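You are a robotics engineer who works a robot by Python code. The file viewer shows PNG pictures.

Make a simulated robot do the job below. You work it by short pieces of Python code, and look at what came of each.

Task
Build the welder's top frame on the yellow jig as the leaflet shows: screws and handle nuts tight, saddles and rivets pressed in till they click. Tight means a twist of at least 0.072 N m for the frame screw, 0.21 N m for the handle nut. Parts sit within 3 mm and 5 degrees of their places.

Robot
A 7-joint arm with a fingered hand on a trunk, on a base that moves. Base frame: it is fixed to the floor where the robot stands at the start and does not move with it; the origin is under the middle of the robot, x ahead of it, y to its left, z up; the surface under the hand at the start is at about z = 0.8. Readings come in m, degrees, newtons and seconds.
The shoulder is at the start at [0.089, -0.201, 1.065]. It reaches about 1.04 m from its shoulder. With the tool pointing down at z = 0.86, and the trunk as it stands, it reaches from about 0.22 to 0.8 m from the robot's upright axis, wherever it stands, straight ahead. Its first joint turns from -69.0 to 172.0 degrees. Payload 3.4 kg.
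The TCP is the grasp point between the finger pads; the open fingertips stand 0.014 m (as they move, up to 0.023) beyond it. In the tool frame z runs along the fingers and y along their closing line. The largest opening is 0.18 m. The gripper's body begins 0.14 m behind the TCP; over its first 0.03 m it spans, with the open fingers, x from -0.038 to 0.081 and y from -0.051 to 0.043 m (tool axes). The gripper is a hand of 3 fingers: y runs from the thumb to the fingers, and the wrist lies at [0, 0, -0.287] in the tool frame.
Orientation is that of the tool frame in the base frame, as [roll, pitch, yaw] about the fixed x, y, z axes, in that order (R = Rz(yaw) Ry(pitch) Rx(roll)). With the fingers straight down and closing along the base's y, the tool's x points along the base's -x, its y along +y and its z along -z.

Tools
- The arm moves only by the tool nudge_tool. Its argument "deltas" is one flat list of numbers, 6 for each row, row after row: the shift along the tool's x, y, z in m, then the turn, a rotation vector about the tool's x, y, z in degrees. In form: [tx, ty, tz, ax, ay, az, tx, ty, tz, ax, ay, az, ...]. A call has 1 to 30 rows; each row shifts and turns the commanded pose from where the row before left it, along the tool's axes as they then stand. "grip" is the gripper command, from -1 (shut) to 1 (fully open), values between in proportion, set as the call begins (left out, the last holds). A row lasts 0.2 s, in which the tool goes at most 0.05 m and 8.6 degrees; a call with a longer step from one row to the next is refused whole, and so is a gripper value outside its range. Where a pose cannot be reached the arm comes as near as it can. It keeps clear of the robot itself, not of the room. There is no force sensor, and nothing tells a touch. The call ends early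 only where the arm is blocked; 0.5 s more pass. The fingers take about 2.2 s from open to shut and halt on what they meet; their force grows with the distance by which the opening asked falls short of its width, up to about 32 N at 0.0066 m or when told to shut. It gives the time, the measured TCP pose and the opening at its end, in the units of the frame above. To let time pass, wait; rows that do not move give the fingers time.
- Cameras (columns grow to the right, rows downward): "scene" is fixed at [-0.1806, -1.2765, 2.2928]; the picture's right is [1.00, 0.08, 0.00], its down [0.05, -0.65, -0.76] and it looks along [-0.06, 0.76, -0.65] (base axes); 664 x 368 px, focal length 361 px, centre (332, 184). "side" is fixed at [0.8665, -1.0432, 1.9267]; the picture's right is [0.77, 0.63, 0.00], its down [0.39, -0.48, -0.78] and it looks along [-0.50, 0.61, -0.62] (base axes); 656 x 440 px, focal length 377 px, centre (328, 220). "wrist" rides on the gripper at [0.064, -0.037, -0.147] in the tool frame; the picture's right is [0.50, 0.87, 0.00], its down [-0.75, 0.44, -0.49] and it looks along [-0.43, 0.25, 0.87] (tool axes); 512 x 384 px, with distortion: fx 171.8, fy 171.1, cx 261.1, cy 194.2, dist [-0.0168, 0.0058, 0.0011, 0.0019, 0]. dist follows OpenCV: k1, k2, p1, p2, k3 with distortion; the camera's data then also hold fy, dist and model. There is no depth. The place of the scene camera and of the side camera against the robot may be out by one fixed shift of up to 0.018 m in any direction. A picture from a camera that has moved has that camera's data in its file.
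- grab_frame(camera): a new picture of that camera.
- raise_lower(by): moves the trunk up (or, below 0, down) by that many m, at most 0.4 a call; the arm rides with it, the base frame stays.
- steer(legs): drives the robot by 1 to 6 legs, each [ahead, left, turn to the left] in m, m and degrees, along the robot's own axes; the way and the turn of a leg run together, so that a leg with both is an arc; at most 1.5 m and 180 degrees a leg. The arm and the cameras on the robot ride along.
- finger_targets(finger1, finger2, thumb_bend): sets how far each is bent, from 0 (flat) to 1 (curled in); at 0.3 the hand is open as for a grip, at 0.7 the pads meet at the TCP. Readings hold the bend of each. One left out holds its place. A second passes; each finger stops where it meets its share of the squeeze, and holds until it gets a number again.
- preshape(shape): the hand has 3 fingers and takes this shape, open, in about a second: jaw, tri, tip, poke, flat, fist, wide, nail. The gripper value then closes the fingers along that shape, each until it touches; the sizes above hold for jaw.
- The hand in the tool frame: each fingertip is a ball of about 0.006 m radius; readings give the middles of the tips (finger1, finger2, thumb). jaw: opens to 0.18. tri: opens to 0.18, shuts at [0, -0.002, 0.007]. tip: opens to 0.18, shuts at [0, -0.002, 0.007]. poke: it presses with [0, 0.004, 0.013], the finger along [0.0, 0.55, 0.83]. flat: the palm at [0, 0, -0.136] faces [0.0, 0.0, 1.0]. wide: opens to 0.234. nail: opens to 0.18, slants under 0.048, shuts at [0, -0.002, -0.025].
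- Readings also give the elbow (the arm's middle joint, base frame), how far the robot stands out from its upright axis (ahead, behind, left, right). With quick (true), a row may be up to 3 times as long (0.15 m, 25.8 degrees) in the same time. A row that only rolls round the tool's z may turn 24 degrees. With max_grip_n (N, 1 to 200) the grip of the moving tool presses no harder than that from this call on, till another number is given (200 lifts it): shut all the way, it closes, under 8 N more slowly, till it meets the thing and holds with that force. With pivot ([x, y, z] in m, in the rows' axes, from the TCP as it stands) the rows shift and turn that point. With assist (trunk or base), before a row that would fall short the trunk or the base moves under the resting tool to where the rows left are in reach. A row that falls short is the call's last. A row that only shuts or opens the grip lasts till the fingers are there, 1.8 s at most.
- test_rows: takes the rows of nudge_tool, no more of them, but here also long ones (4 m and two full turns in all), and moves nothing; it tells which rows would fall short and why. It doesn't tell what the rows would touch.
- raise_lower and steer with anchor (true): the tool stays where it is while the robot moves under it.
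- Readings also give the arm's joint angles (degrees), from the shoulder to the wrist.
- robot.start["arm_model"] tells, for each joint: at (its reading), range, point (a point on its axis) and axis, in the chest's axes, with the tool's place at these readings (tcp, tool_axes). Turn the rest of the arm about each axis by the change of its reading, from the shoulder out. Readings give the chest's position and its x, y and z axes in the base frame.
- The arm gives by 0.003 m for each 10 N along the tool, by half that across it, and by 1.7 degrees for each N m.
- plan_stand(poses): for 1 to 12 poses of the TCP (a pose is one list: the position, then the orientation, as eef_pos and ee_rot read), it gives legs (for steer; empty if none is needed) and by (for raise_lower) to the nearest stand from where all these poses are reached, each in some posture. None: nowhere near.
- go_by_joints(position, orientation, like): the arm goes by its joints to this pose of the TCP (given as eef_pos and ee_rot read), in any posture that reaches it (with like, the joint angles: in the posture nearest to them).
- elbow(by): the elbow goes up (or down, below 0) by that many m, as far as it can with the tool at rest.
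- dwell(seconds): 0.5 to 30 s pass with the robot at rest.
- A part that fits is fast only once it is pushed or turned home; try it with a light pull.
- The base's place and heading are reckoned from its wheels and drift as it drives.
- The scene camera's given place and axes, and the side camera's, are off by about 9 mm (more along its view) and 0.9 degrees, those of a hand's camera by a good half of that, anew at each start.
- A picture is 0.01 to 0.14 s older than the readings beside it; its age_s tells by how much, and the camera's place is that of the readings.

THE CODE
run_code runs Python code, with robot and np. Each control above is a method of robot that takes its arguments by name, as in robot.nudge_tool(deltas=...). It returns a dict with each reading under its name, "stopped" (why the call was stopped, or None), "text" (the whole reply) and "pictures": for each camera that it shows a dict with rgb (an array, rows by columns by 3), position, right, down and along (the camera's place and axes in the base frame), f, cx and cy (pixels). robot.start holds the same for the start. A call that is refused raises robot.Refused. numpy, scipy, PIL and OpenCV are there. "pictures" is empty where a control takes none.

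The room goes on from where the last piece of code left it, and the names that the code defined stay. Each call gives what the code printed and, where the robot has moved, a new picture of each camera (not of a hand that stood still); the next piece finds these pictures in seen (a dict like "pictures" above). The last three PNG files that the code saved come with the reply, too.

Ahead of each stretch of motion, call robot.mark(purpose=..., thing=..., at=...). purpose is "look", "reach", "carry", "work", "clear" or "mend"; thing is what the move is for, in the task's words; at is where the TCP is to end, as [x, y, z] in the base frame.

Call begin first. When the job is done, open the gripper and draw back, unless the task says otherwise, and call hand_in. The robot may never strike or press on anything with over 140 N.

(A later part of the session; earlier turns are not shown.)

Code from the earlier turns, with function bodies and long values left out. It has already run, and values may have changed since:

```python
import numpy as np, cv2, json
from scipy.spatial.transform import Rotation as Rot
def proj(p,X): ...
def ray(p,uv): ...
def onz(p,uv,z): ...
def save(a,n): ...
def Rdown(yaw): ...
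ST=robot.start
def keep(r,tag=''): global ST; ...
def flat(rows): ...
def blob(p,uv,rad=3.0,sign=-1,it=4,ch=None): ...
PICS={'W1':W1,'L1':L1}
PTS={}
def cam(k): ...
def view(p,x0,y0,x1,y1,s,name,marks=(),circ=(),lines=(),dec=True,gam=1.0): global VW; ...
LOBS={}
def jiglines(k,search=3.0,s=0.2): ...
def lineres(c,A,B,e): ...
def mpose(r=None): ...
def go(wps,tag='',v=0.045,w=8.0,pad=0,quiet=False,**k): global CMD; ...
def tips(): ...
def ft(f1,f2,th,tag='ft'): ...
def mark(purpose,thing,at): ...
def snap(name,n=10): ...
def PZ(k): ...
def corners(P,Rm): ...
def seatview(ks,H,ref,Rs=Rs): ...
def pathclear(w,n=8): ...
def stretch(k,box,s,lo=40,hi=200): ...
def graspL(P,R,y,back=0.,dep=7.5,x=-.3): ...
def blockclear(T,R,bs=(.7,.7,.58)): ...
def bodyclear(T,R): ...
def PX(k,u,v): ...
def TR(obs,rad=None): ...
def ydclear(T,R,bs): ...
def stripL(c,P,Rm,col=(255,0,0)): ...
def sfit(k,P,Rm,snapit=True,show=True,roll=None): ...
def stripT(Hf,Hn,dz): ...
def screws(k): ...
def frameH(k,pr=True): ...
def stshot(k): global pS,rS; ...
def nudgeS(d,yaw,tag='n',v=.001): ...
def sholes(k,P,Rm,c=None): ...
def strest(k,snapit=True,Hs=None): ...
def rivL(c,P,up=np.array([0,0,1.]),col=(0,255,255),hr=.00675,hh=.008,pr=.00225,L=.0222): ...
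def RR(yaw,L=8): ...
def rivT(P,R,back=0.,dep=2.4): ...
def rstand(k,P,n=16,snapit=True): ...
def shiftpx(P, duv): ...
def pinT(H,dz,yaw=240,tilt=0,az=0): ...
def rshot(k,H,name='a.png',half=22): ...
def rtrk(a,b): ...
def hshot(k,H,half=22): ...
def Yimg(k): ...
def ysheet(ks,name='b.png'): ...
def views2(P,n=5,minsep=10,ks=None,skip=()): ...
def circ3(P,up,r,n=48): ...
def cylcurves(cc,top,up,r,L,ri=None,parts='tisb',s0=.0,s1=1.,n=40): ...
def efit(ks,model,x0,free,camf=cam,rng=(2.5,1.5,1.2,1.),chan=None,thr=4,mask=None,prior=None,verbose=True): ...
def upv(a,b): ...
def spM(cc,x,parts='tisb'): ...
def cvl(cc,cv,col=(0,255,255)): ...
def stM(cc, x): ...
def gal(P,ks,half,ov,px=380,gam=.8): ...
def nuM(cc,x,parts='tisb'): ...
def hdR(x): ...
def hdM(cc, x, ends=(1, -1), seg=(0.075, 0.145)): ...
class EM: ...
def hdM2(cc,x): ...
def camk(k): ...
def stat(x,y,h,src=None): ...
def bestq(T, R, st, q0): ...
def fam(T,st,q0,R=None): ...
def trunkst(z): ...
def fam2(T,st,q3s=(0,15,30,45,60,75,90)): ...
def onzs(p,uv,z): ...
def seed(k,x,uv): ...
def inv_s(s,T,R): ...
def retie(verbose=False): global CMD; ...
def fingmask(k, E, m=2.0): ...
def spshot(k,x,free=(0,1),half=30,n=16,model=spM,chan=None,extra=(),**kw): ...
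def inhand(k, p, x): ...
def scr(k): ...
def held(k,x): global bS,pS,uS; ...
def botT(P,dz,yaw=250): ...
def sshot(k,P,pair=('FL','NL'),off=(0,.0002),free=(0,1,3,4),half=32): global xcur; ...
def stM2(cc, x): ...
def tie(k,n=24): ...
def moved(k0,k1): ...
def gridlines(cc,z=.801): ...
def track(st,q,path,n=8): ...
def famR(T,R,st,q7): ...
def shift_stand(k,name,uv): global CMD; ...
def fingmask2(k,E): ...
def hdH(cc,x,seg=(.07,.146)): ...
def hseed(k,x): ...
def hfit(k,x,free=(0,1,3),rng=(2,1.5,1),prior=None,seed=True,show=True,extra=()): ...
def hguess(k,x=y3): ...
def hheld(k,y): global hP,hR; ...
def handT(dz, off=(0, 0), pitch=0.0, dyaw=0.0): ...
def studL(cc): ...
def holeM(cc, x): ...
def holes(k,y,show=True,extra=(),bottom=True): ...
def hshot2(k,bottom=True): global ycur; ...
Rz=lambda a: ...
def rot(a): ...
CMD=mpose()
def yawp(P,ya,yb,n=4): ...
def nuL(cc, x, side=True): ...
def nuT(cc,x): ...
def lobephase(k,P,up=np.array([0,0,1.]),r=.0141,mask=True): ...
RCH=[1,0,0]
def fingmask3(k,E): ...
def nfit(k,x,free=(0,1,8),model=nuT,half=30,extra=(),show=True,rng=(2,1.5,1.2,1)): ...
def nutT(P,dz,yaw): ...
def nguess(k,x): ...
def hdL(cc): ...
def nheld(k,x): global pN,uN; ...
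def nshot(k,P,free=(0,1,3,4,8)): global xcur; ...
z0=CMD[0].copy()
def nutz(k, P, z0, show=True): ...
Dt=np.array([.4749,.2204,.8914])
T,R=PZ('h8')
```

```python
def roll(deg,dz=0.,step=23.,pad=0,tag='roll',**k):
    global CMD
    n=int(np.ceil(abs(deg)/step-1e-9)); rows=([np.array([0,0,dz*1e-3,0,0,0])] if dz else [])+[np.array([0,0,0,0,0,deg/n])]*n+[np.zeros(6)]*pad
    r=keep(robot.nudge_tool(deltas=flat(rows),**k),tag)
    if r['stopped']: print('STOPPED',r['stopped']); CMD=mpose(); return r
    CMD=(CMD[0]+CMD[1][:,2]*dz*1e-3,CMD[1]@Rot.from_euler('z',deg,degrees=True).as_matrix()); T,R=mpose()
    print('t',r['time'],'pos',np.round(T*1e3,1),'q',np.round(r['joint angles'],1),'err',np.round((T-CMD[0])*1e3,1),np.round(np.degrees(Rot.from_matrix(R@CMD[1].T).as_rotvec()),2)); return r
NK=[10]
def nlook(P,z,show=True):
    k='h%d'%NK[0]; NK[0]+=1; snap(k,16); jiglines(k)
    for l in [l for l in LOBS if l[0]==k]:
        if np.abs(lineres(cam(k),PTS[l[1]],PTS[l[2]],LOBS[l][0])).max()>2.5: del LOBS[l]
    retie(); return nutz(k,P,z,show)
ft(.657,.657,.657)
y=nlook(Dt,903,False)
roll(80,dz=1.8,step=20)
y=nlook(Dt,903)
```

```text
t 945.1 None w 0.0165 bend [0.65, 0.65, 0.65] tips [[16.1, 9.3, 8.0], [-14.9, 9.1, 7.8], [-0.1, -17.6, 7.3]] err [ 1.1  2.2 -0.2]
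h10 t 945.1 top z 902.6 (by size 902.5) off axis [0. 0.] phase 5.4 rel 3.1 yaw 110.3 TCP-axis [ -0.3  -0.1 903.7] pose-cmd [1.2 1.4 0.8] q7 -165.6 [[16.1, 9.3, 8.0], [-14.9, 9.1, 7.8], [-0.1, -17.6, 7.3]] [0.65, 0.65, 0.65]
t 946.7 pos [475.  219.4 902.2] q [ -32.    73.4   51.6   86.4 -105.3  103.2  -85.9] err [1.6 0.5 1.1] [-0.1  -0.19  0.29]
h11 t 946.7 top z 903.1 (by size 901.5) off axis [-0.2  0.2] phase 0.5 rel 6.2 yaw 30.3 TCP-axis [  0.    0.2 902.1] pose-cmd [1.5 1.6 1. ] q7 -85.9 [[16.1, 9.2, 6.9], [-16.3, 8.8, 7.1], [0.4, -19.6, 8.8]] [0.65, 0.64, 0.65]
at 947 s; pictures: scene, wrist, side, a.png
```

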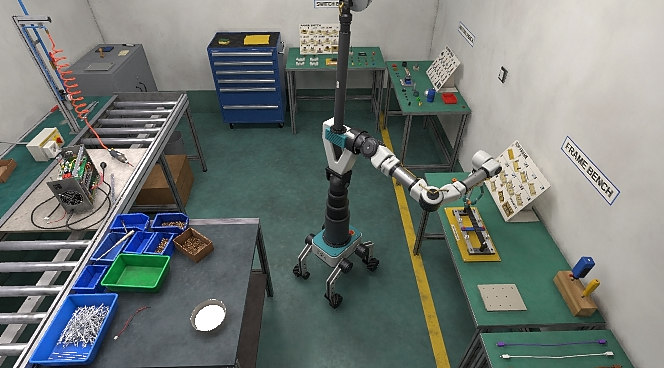

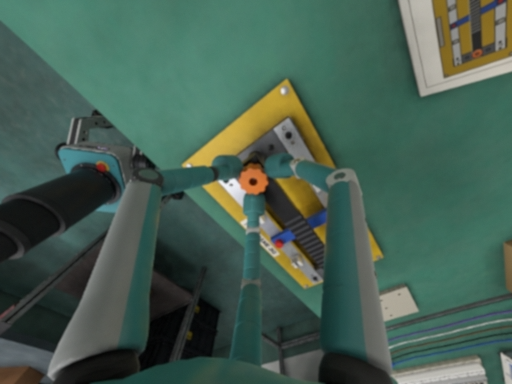

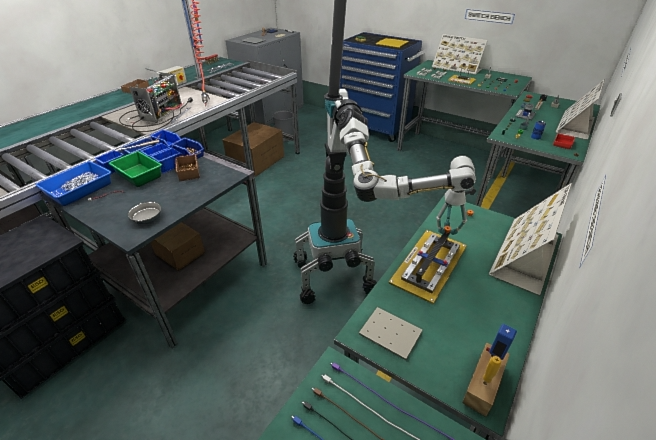

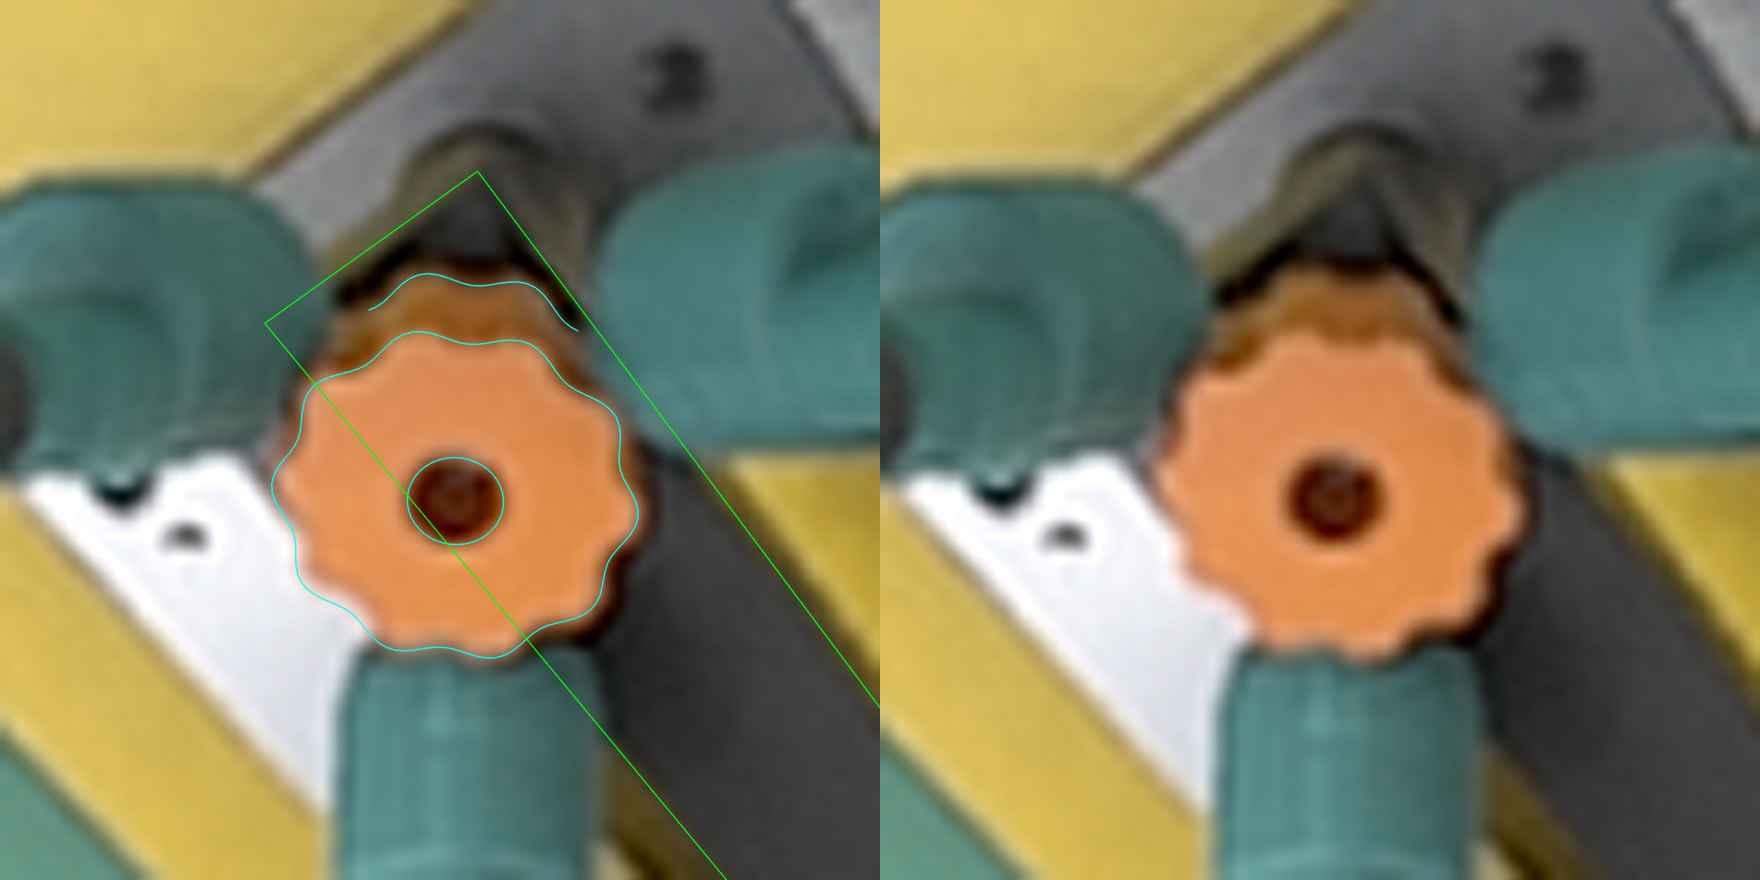

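```python
roll(250,dz=1.0)
y=nlook(Dt,902)
```

```text
t 949.8 pos [475.2 220.6 900.4] q [ -25.3   71.4   48.1   86.5 -108.4  105.9  163.2] err [1.8 1.6 0.3] [-0.12 -0.02  0.49]
h12 t 949.8 top z 903.0 (by size 901.9) off axis [0.1 0.4] phase 10.5 rel 14.1 yaw 140.4 TCP-axis [ -0.1   0.3 900.8] pose-cmd [1.4 1.6 0.7] q7 163.2 [[16.1, 9.2, 6.9], [-15.7, 9.0, 6.8], [-0.3, -17.8, 6.6]] [0.65, 0.65, 0.65]
at 950 s; pictures: scene, wrist, side, a.png
```

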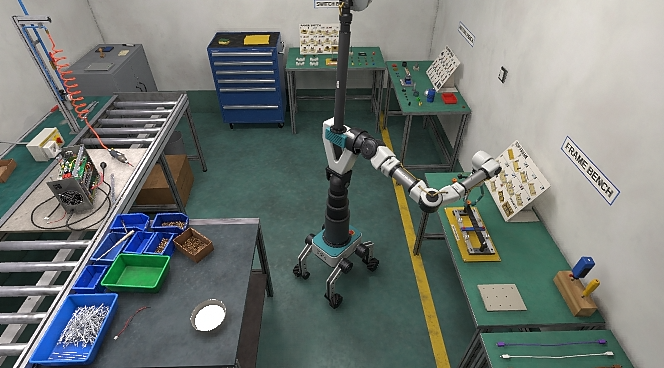

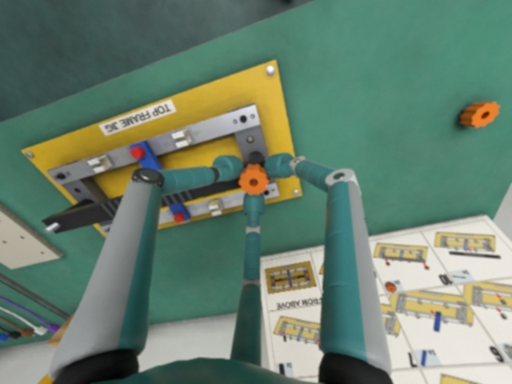

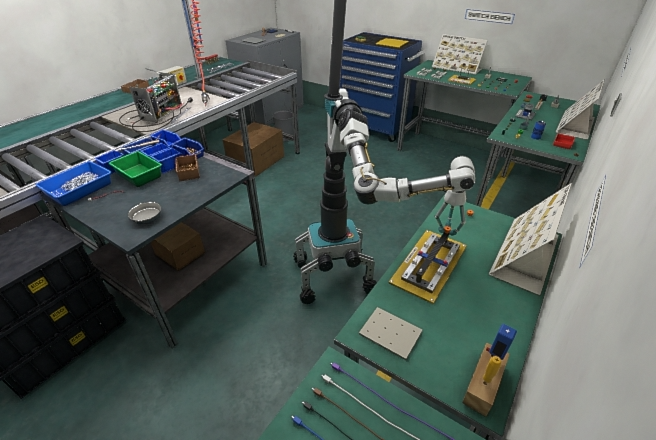

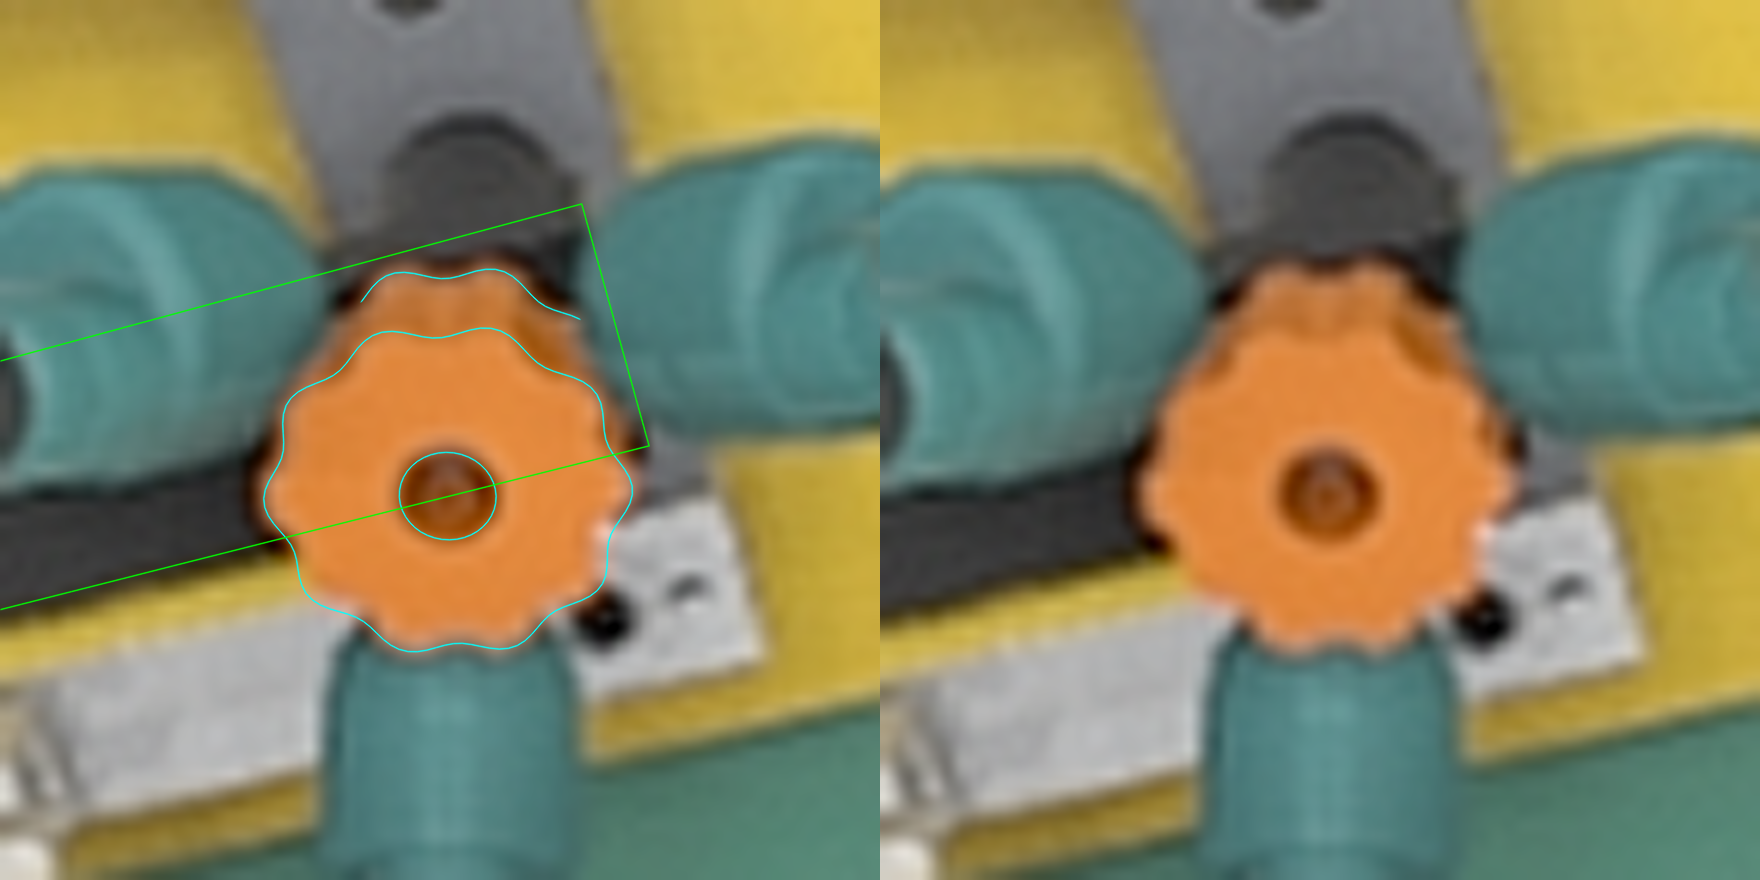

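```python
import inspect
y=nlook(Dt,903.)
print(ST['joint angles'],CMD[0],ST.keys())
s=robot.grab_frame(camera='side'); 
from PIL import Image
im=Image.fromarray(s['pictures']['side']['rgb']).resize((1312,880),Image.LANCZOS); im.save('b.png')
w=robot.grab_frame(camera='wrist'); Image.fromarray(w['pictures']['wrist']['rgb']).resize((1280,960),Image.LANCZOS).save('c.png')
```

```text
h13 t 949.8 top z 903.0 (by size 901.9) off axis [0.1 0.4] phase 10.7 rel 14.3 yaw 140.4 TCP-axis [ -0.2   0.3 900.8] pose-cmd [1.4 1.6 0.7] q7 163.2 [[16.1, 9.2, 6.9], [-15.7, 9.0, 6.8], [-0.3, -17.8, 6.6]] [0.65, 0.65, 0.65]
[-25.3, 71.4, 48.1, 86.5, -108.4, 105.9, 163.2] [0.47333763 0.21910707 0.90010567] dict_keys(['stopped', 'text', 'time', 'eef_pos', 'ee_rot', 'gripper_width', 'shape', 'bend', 'fingertips', 'joint angles', 'elbow', "joints allow a turn about the tool's z of", 'trunk travel left (down, up)', 'robot x, y, heading', 'stands out', 'chest position', 'chest axes', 'pictures'])
at 950 s; pictures: a.png, b.png, c.png
```

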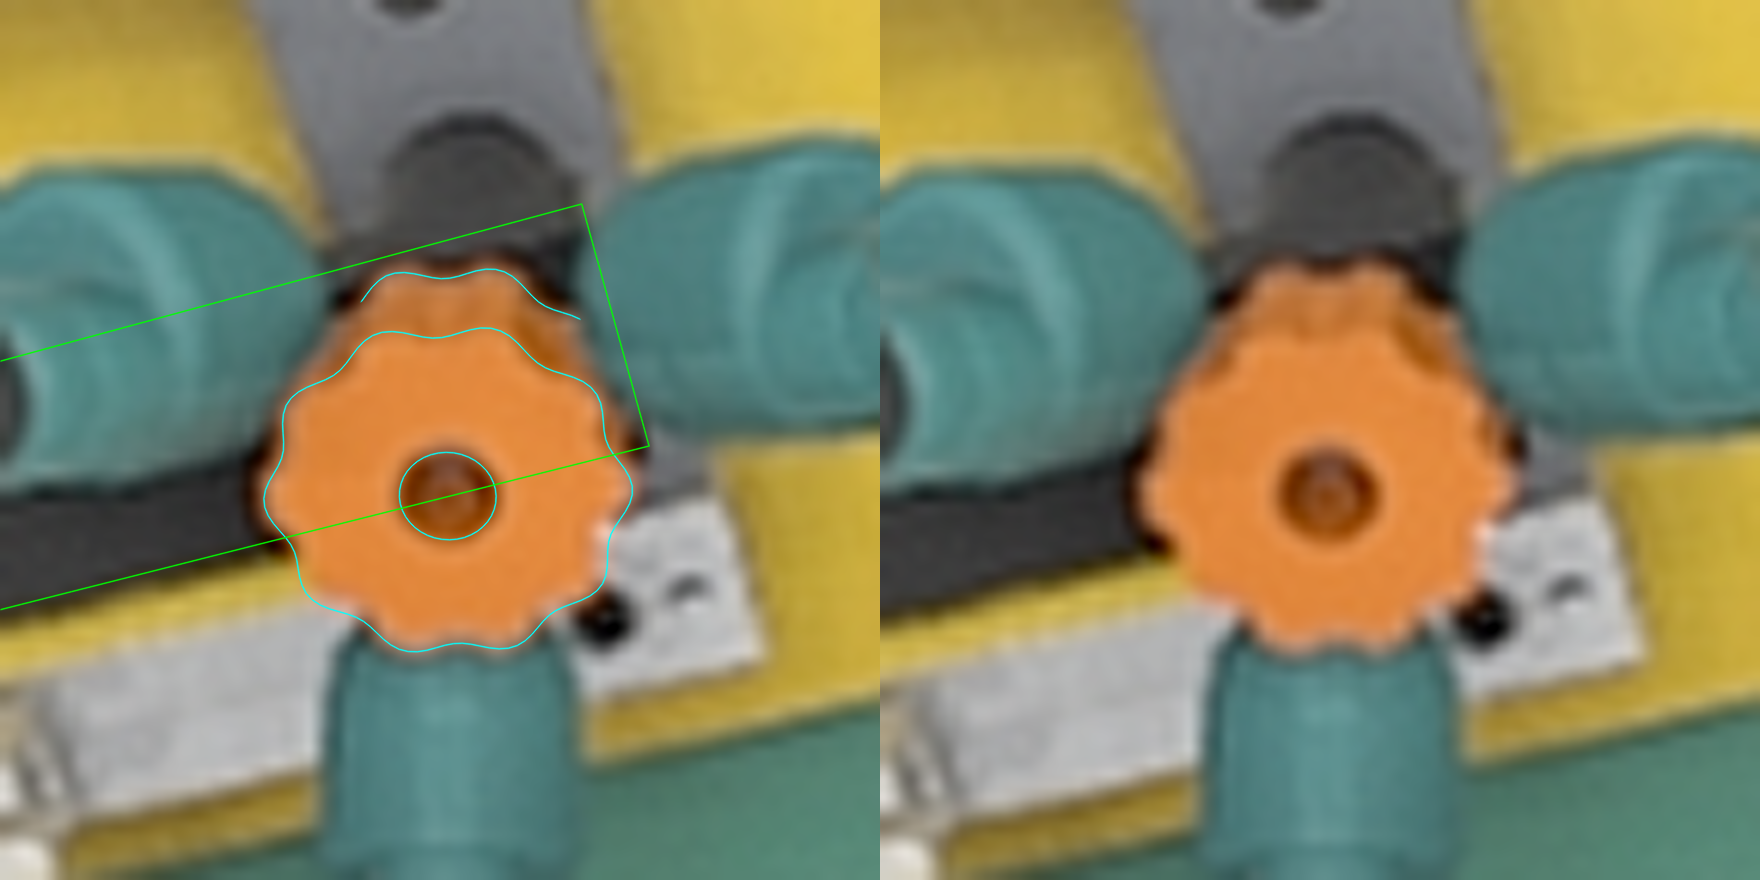

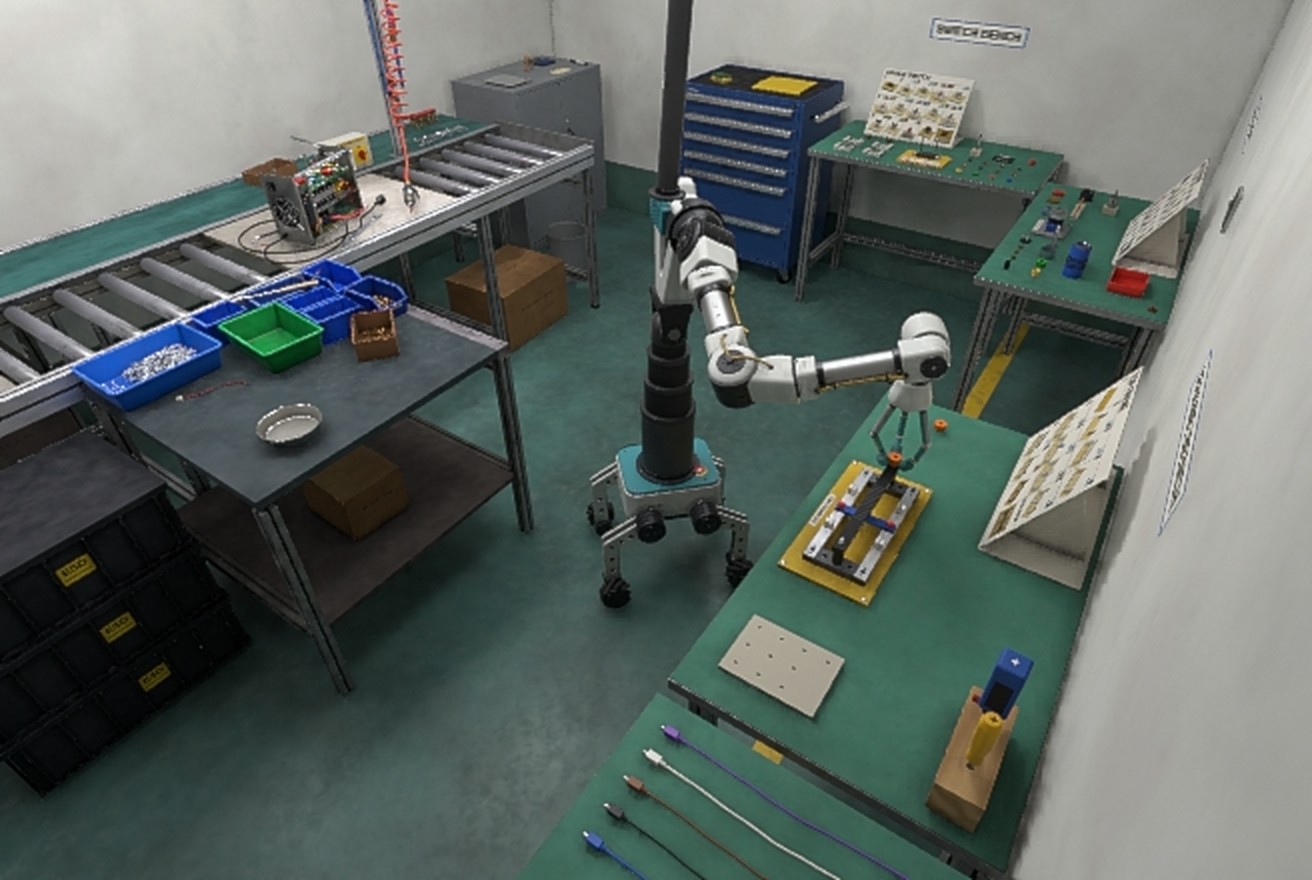

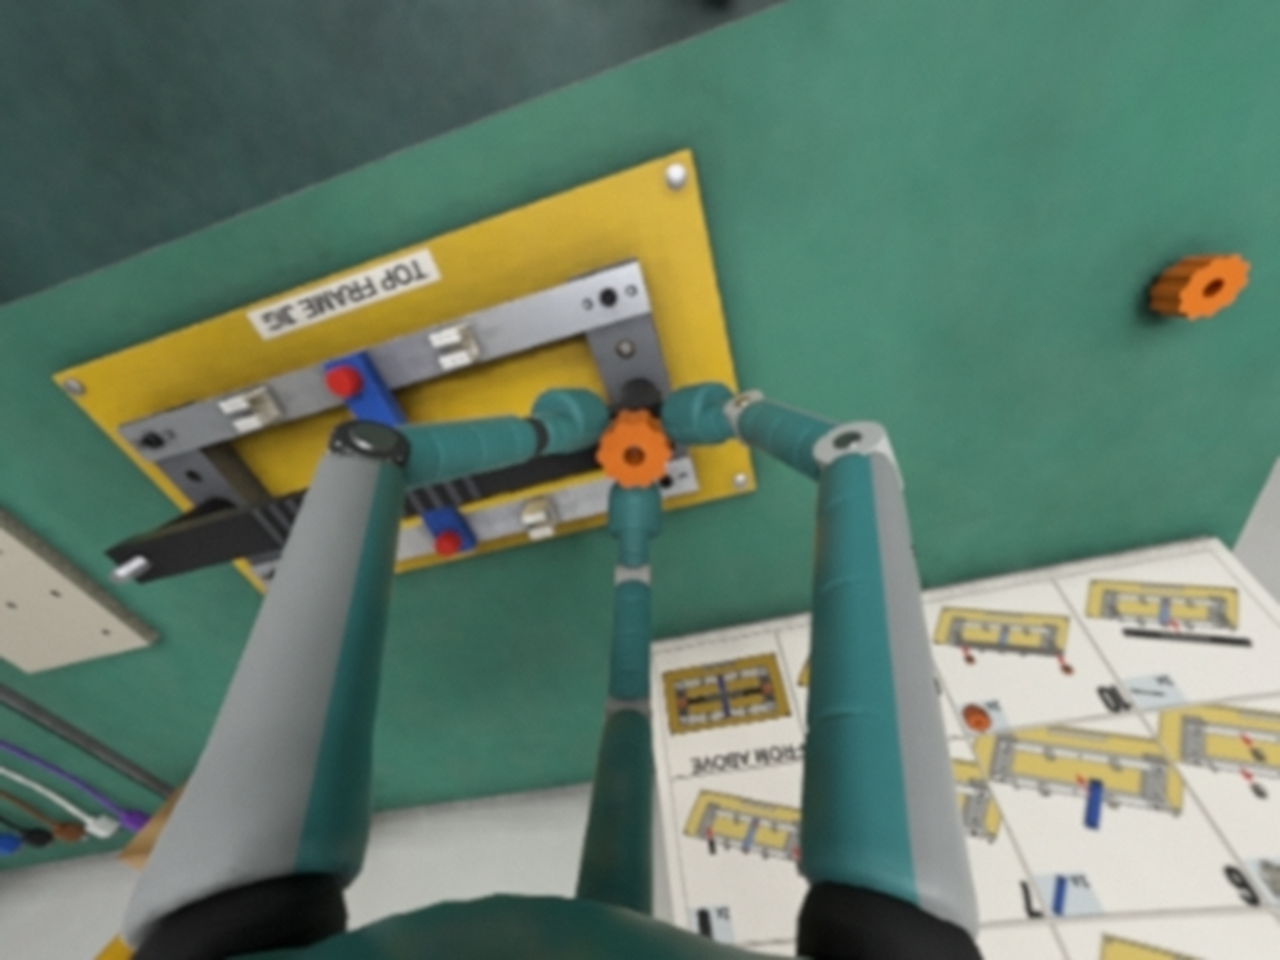

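```python
mark('work','handle nut',Dt+[0,0,.011])
ft(.625,.625,.625)
roll(-330,dz=-2.0)
y=nlook(Dt,903.,show=False)
ft(.664,.664,.664)
y=nlook(Dt,903.)
```

```text
t 950.7 None w 0.0275 bend [0.62, 0.62, 0.62] tips [[21.3, 13.6, 7.0], [-21.2, 12.6, 7.8], [-0.1, -23.8, 7.3]] err [1.7 1.4 0.7]
t 954.5 pos [476.1 221.2 902.8] q [ -40.7   75.4   56.2   86.1 -101.7   99.7 -165.1] err [2.8 2.1 0.7] [ 0.05 -0.1   0.29]
h14 t 954.5 top z 902.7 (by size 902.8) off axis [0.4 0.4] phase 9.9 rel 7.6 yaw 110.3 TCP-axis [  0.5   0.9 903.2] pose-cmd [2.1 2.2 1.1] q7 -165.1 [[20.4, 12.0, 6.4], [-21.2, 12.6, 7.8], [-0.1, -23.8, 7.3]] [0.62, 0.62, 0.62]
t 955.8 None w 0.0144 bend [0.65, 0.65, 0.66] tips [[15.6, 9.5, 6.4], [-14.3, 8.5, 7.5], [0.1, -16.3, 7.7]] err [1.  0.9 1.4]
h15 t 955.8 top z 902.1 (by size 901.0) off axis [0.3 0.3] phase 11.3 rel 9.0 yaw 110.3 TCP-axis [ -0.5  -0.1 902.7] pose-cmd [1.1 1.2 0.6] q7 -165.0 [[15.6, 9.5, 6.4], [-14.3, 8.5, 7.5], [0.1, -16.3, 7.7]] [0.65, 0.65, 0.66]
at 956 s; pictures: scene, wrist, side, a.png
```

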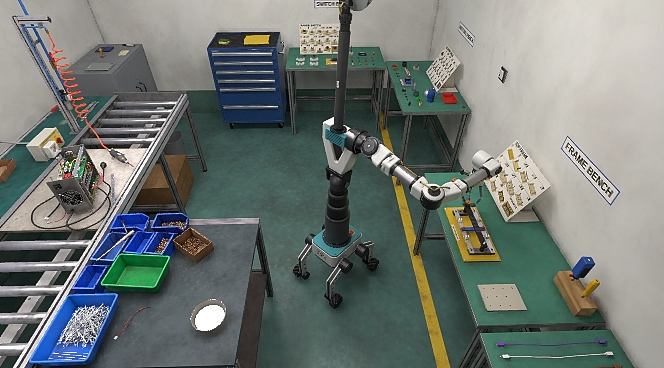

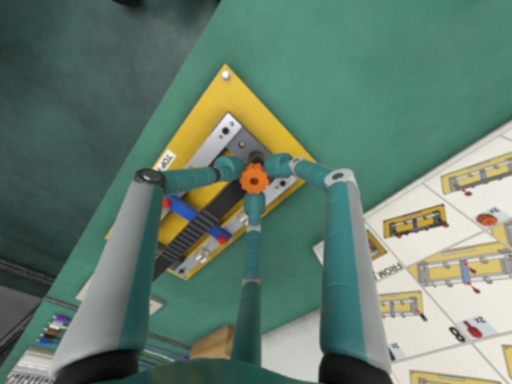

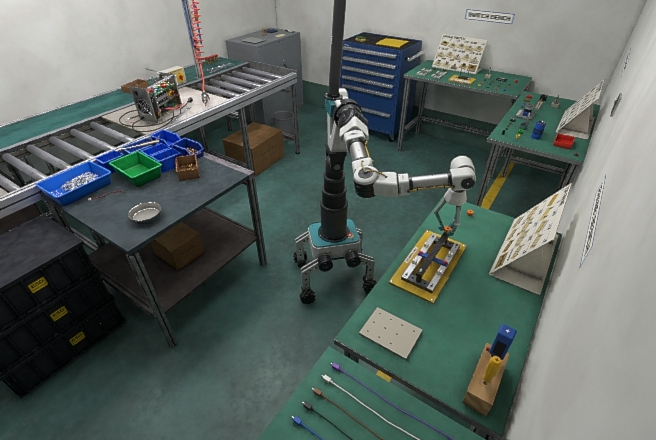

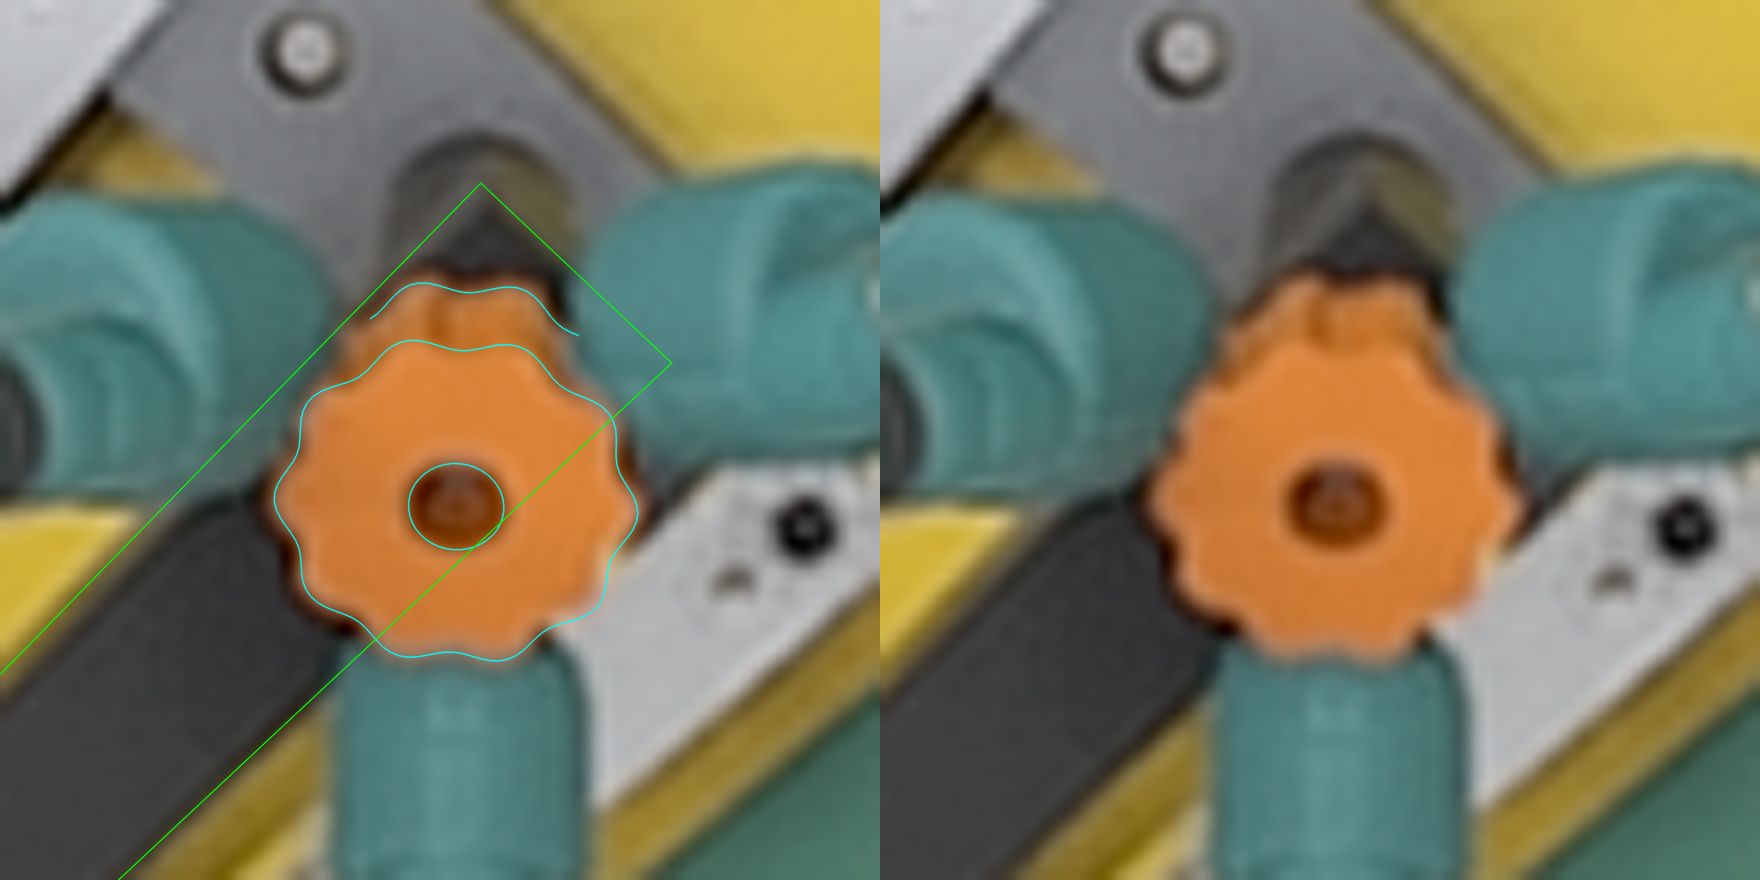

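```python
roll(330,dz=2.0)
y=nlook(Dt,902.)
```

```text
t 959.5 pos [473.8 220.9 901.8] q [ -26.6   72.    49.    86.5 -107.7  105.8  163.7] err [0.5 1.8 1.6] [-0.14  0.12  0.09]
h16 t 959.5 top z 900.8 (by size 900.8) off axis [-0.1 -0.3] phase 10.0 rel 13.8 yaw 140.1 TCP-axis [ -0.7  -0.7 901.3] pose-cmd [0.8 0.7 1.2] q7 163.7 [[15.6, 9.5, 6.4], [-14.3, 8.5, 7.5], [0.4, -17.6, 7.9]] [0.65, 0.65, 0.66]
at 960 s; pictures: scene, wrist, side, a.png
```

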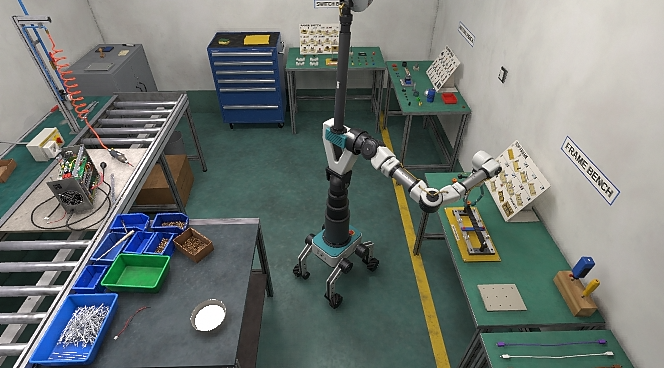

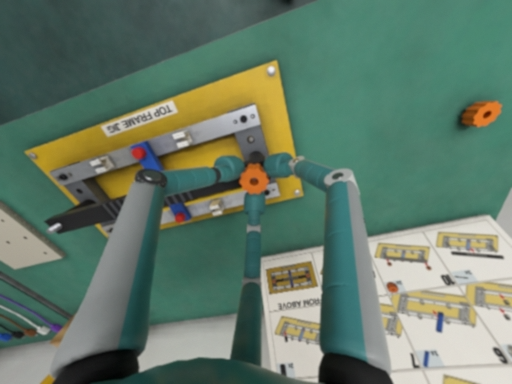

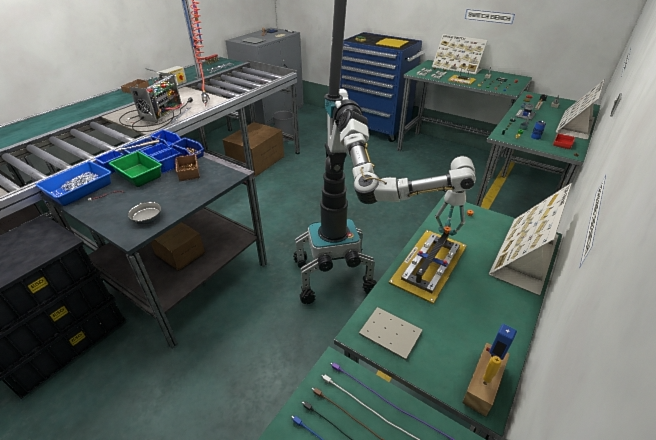

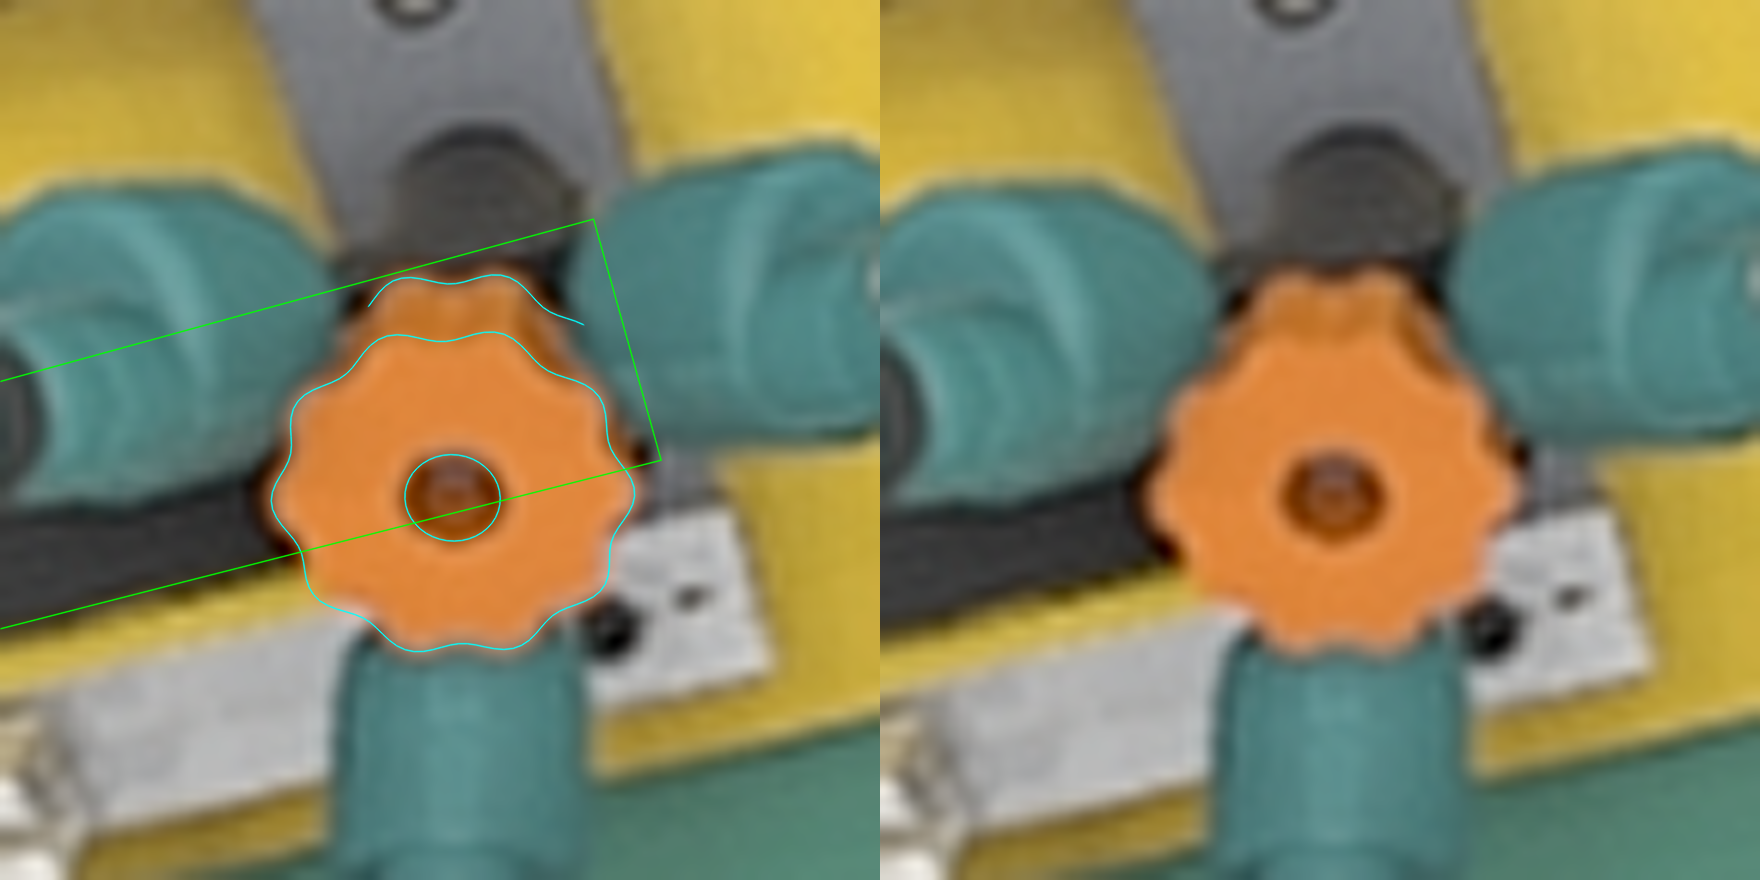

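```python
zt=900.8
for i in range(2):
    ft(.625,.625,.625)
    roll(-330)
    ft(.664,.664,.664)
    y=nlook(Dt,zt,show=False)
    r=roll(330,dz=1.2)
    y=nlook(Dt,zt-1.1); zt=y[2]
    if r['stopped']: break
```

```text
t 960.5 None w 0.0277 bend [0.62, 0.62, 0.62] tips [[21.2, 12.0, 7.1], [-21.6, 13.3, 8.1], [0.6, -24.1, 7.7]] err [ 1.6  2.1 -0.7]
t 964.1 pos [474.4 221.1 899.7] q [ -41.5   75.4   56.5   86.1 -101.4   99.4 -165.1] err [ 1.1  2.1 -0.4] [-0.14  0.15  0.19]
t 965.2 None w 0.0147 bend [0.65, 0.65, 0.66] tips [[15.4, 9.5, 8.3], [-15.7, 9.9, 8.3], [-0.2, -17.1, 6.8]] err [0.6 2.  0. ]
h17 t 965.2 top z 901.1 (by size 900.6) off axis [-0.1 -0.1] phase 9.4 rel 7.2 yaw 110.2 TCP-axis [ -0.6  -0.1 900.6] pose-cmd [1.  1.2 0.5] q7 -165.1 [[15.4, 9.5, 8.3], [-15.7, 9.9, 8.3], [-0.2, -17.1, 6.8]] [0.65, 0.65, 0.66]
t 969.0 pos [475.5 219.7 900.2] q [ -26.4   71.7   48.8   86.7 -107.9  105.6  163.6] err [2.2 0.6 1.2] [-0.12 -0.02  0.29]
h18 t 969.0 top z 901.7 (by size 900.4) off axis [0.2 0.6] phase 4.2 rel 7.9 yaw 140.3 TCP-axis [ -0.2   0.3 899.5] pose-cmd [1.3 1.6 0.6] q7 163.6 [[14.2, 9.0, 8.6], [-17.1, 7.9, 7.6], [-0.2, -17.1, 6.8]] [0.65, 0.65, 0.65]
t 970.1 None w 0.028 bend [0.62, 0.62, 0.62] tips [[22.0, 12.9, 7.1], [-21.6, 12.0, 6.6], [0.3, -24.9, 6.6]] err [2.1 0.5 1.6]
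t 973.6 pos [475.9 221.7 900.8] q [ -41.8   75.5   56.8   86.1 -101.4   99.3 -165.1] err [2.6 2.6 1.9] [ 0.02 -0.01  0.29]
t 974.7 None w 0.0147 bend [0.65, 0.65, 0.66] tips [[14.9, 8.1, 7.8], [-16.0, 9.5, 8.6], [-0.1, -17.4, 7.5]] err [2.5 2.4 2.1]
h19 t 974.7 top z 901.2 (by size 899.6) off axis [0.7 0.7] phase 4.5 rel 2.3 yaw 110.3 TCP-axis [  0.    0.3 900.4] pose-cmd [1.6 1.6 1.6] q7 -165.0 [[14.9, 8.1, 7.8], [-16.0, 9.5, 8.6], [-0.1, -17.4, 7.5]] [0.65, 0.65, 0.66]
t 978.5 pos [473.7 221.5 897.4] q [ -25.8   71.3   48.    86.7 -108.4  105.3  163.8] err [ 0.4  2.4 -0.3] [-0.18 -0.24 -0.11]
h20 t 978.5 top z 898.5 (by size 898.6) off axis [0.2 0.6] phase 3.5 rel 7.5 yaw 140.0 TCP-axis [ -1.1  -0.2 897.8] pose-cmd [0.5 1.2 0.1] q7 163.8 [[15.8, 9.1, 6.6], [-15.9, 9.2, 8.1], [0.1, -17.1, 6.5]] [0.65, 0.64, 0.65]
at 979 s; pictures: scene, wrist, side, a.png
```

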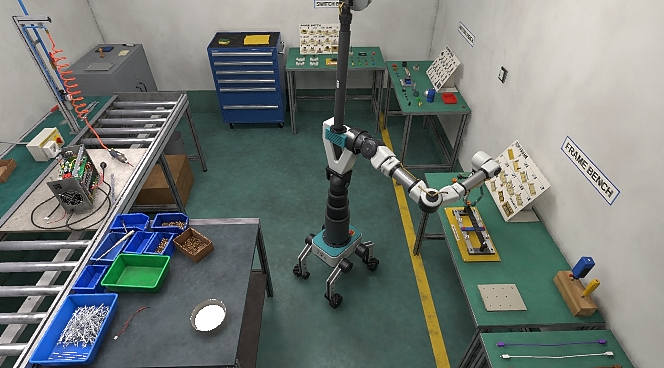

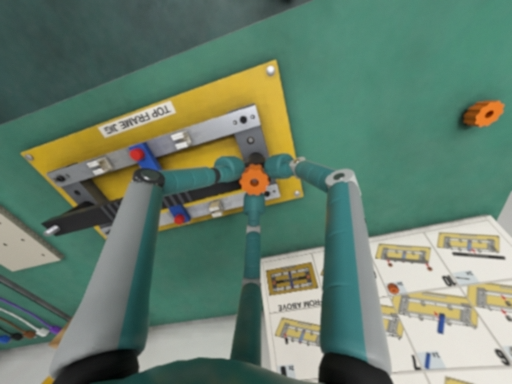

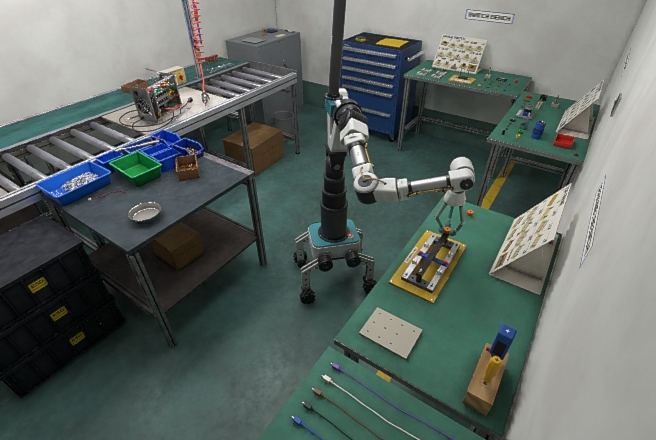

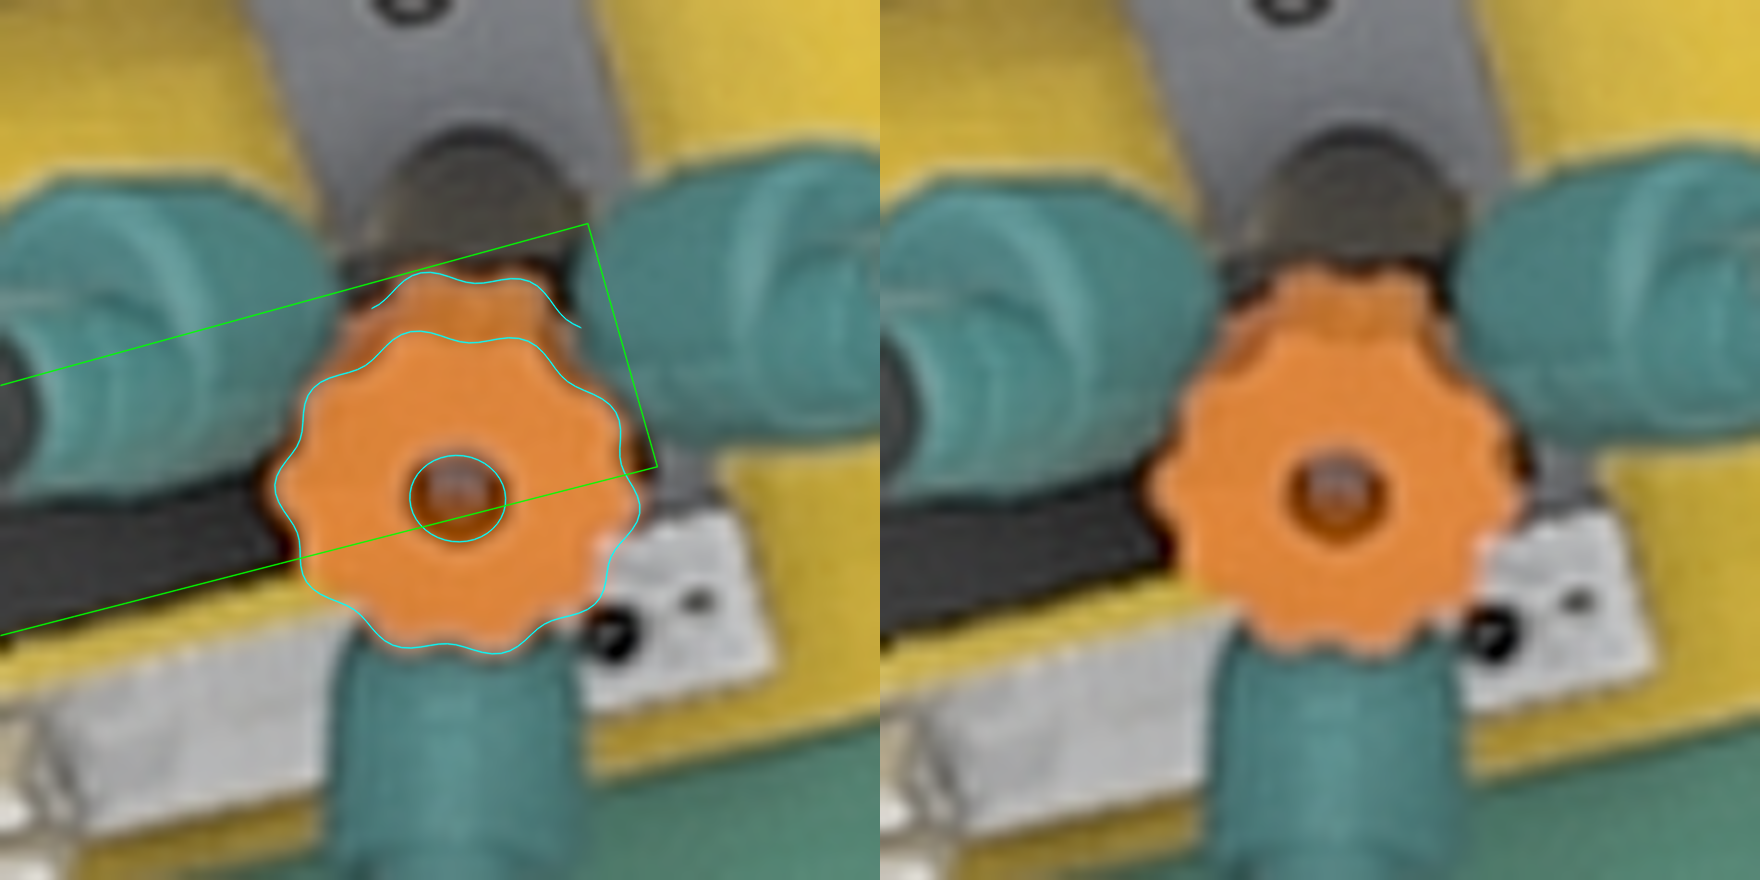

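```python
zt=898.5
ft(.625,.625,.625)
roll(-330)
ft(.664,.664,.664)
y=nlook(Dt,zt,show=False)
r=roll(330,dz=1.0)
y=nlook(Dt,zt-1.1); zt=y[2]
```

```text
t 979.6 None w 0.0274 bend [0.62, 0.62, 0.62] tips [[21.1, 11.6, 6.9], [-21.6, 12.7, 7.3], [-0.3, -24.5, 6.8]] err [3.3 2.  0.4]
t 983.2 pos [476.2 220.6 898.1] q [ -41.4   75.2   56.2   86.2 -101.7   99.1 -165. ] err [3.  1.6 0.4] [-0.04 -0.14  0.29]
t 984.5 None w 0.0148 bend [0.65, 0.65, 0.65] tips [[14.8, 9.8, 8.5], [-14.7, 9.3, 7.0], [0.2, -16.8, 7.2]] err [ 1.1  1.3 -0.8]
h21 t 984.5 top z 898.1 (by size 898.3) off axis [0.2 0.2] phase 3.4 rel 1.2 yaw 110.2 TCP-axis [ -0.6   0.2 897.7] pose-cmd [ 1.   1.6 -0. ] q7 -165.0 [[14.8, 9.8, 8.5], [-14.7, 9.3, 7.0], [0.2, -16.8, 7.2]] [0.65, 0.65, 0.65]
t 988.2 pos [474.5 218.3 897.1] q [ -27.7   72.1   49.3   86.5 -107.4  105.1  164.1] err [ 1.2 -0.7  0.4] [-0.35  0.17 -0.31]
h22 t 988.2 top z 897.3 (by size 897.8) off axis [0.1 0.3] phase 25.9 rel 30.1 yaw 139.8 TCP-axis [ -0.7  -2.2 896.8] pose-cmd [ 0.9 -0.8  0.1] q7 164.1 [[24.8, 7.6, 9.9], [-13.9, 13.3, 7.8], [-0.4, -15.2, 5.5]] [0.62, 0.64, 0.65]
at 988 s; pictures: scene, wrist, side, a.png
```

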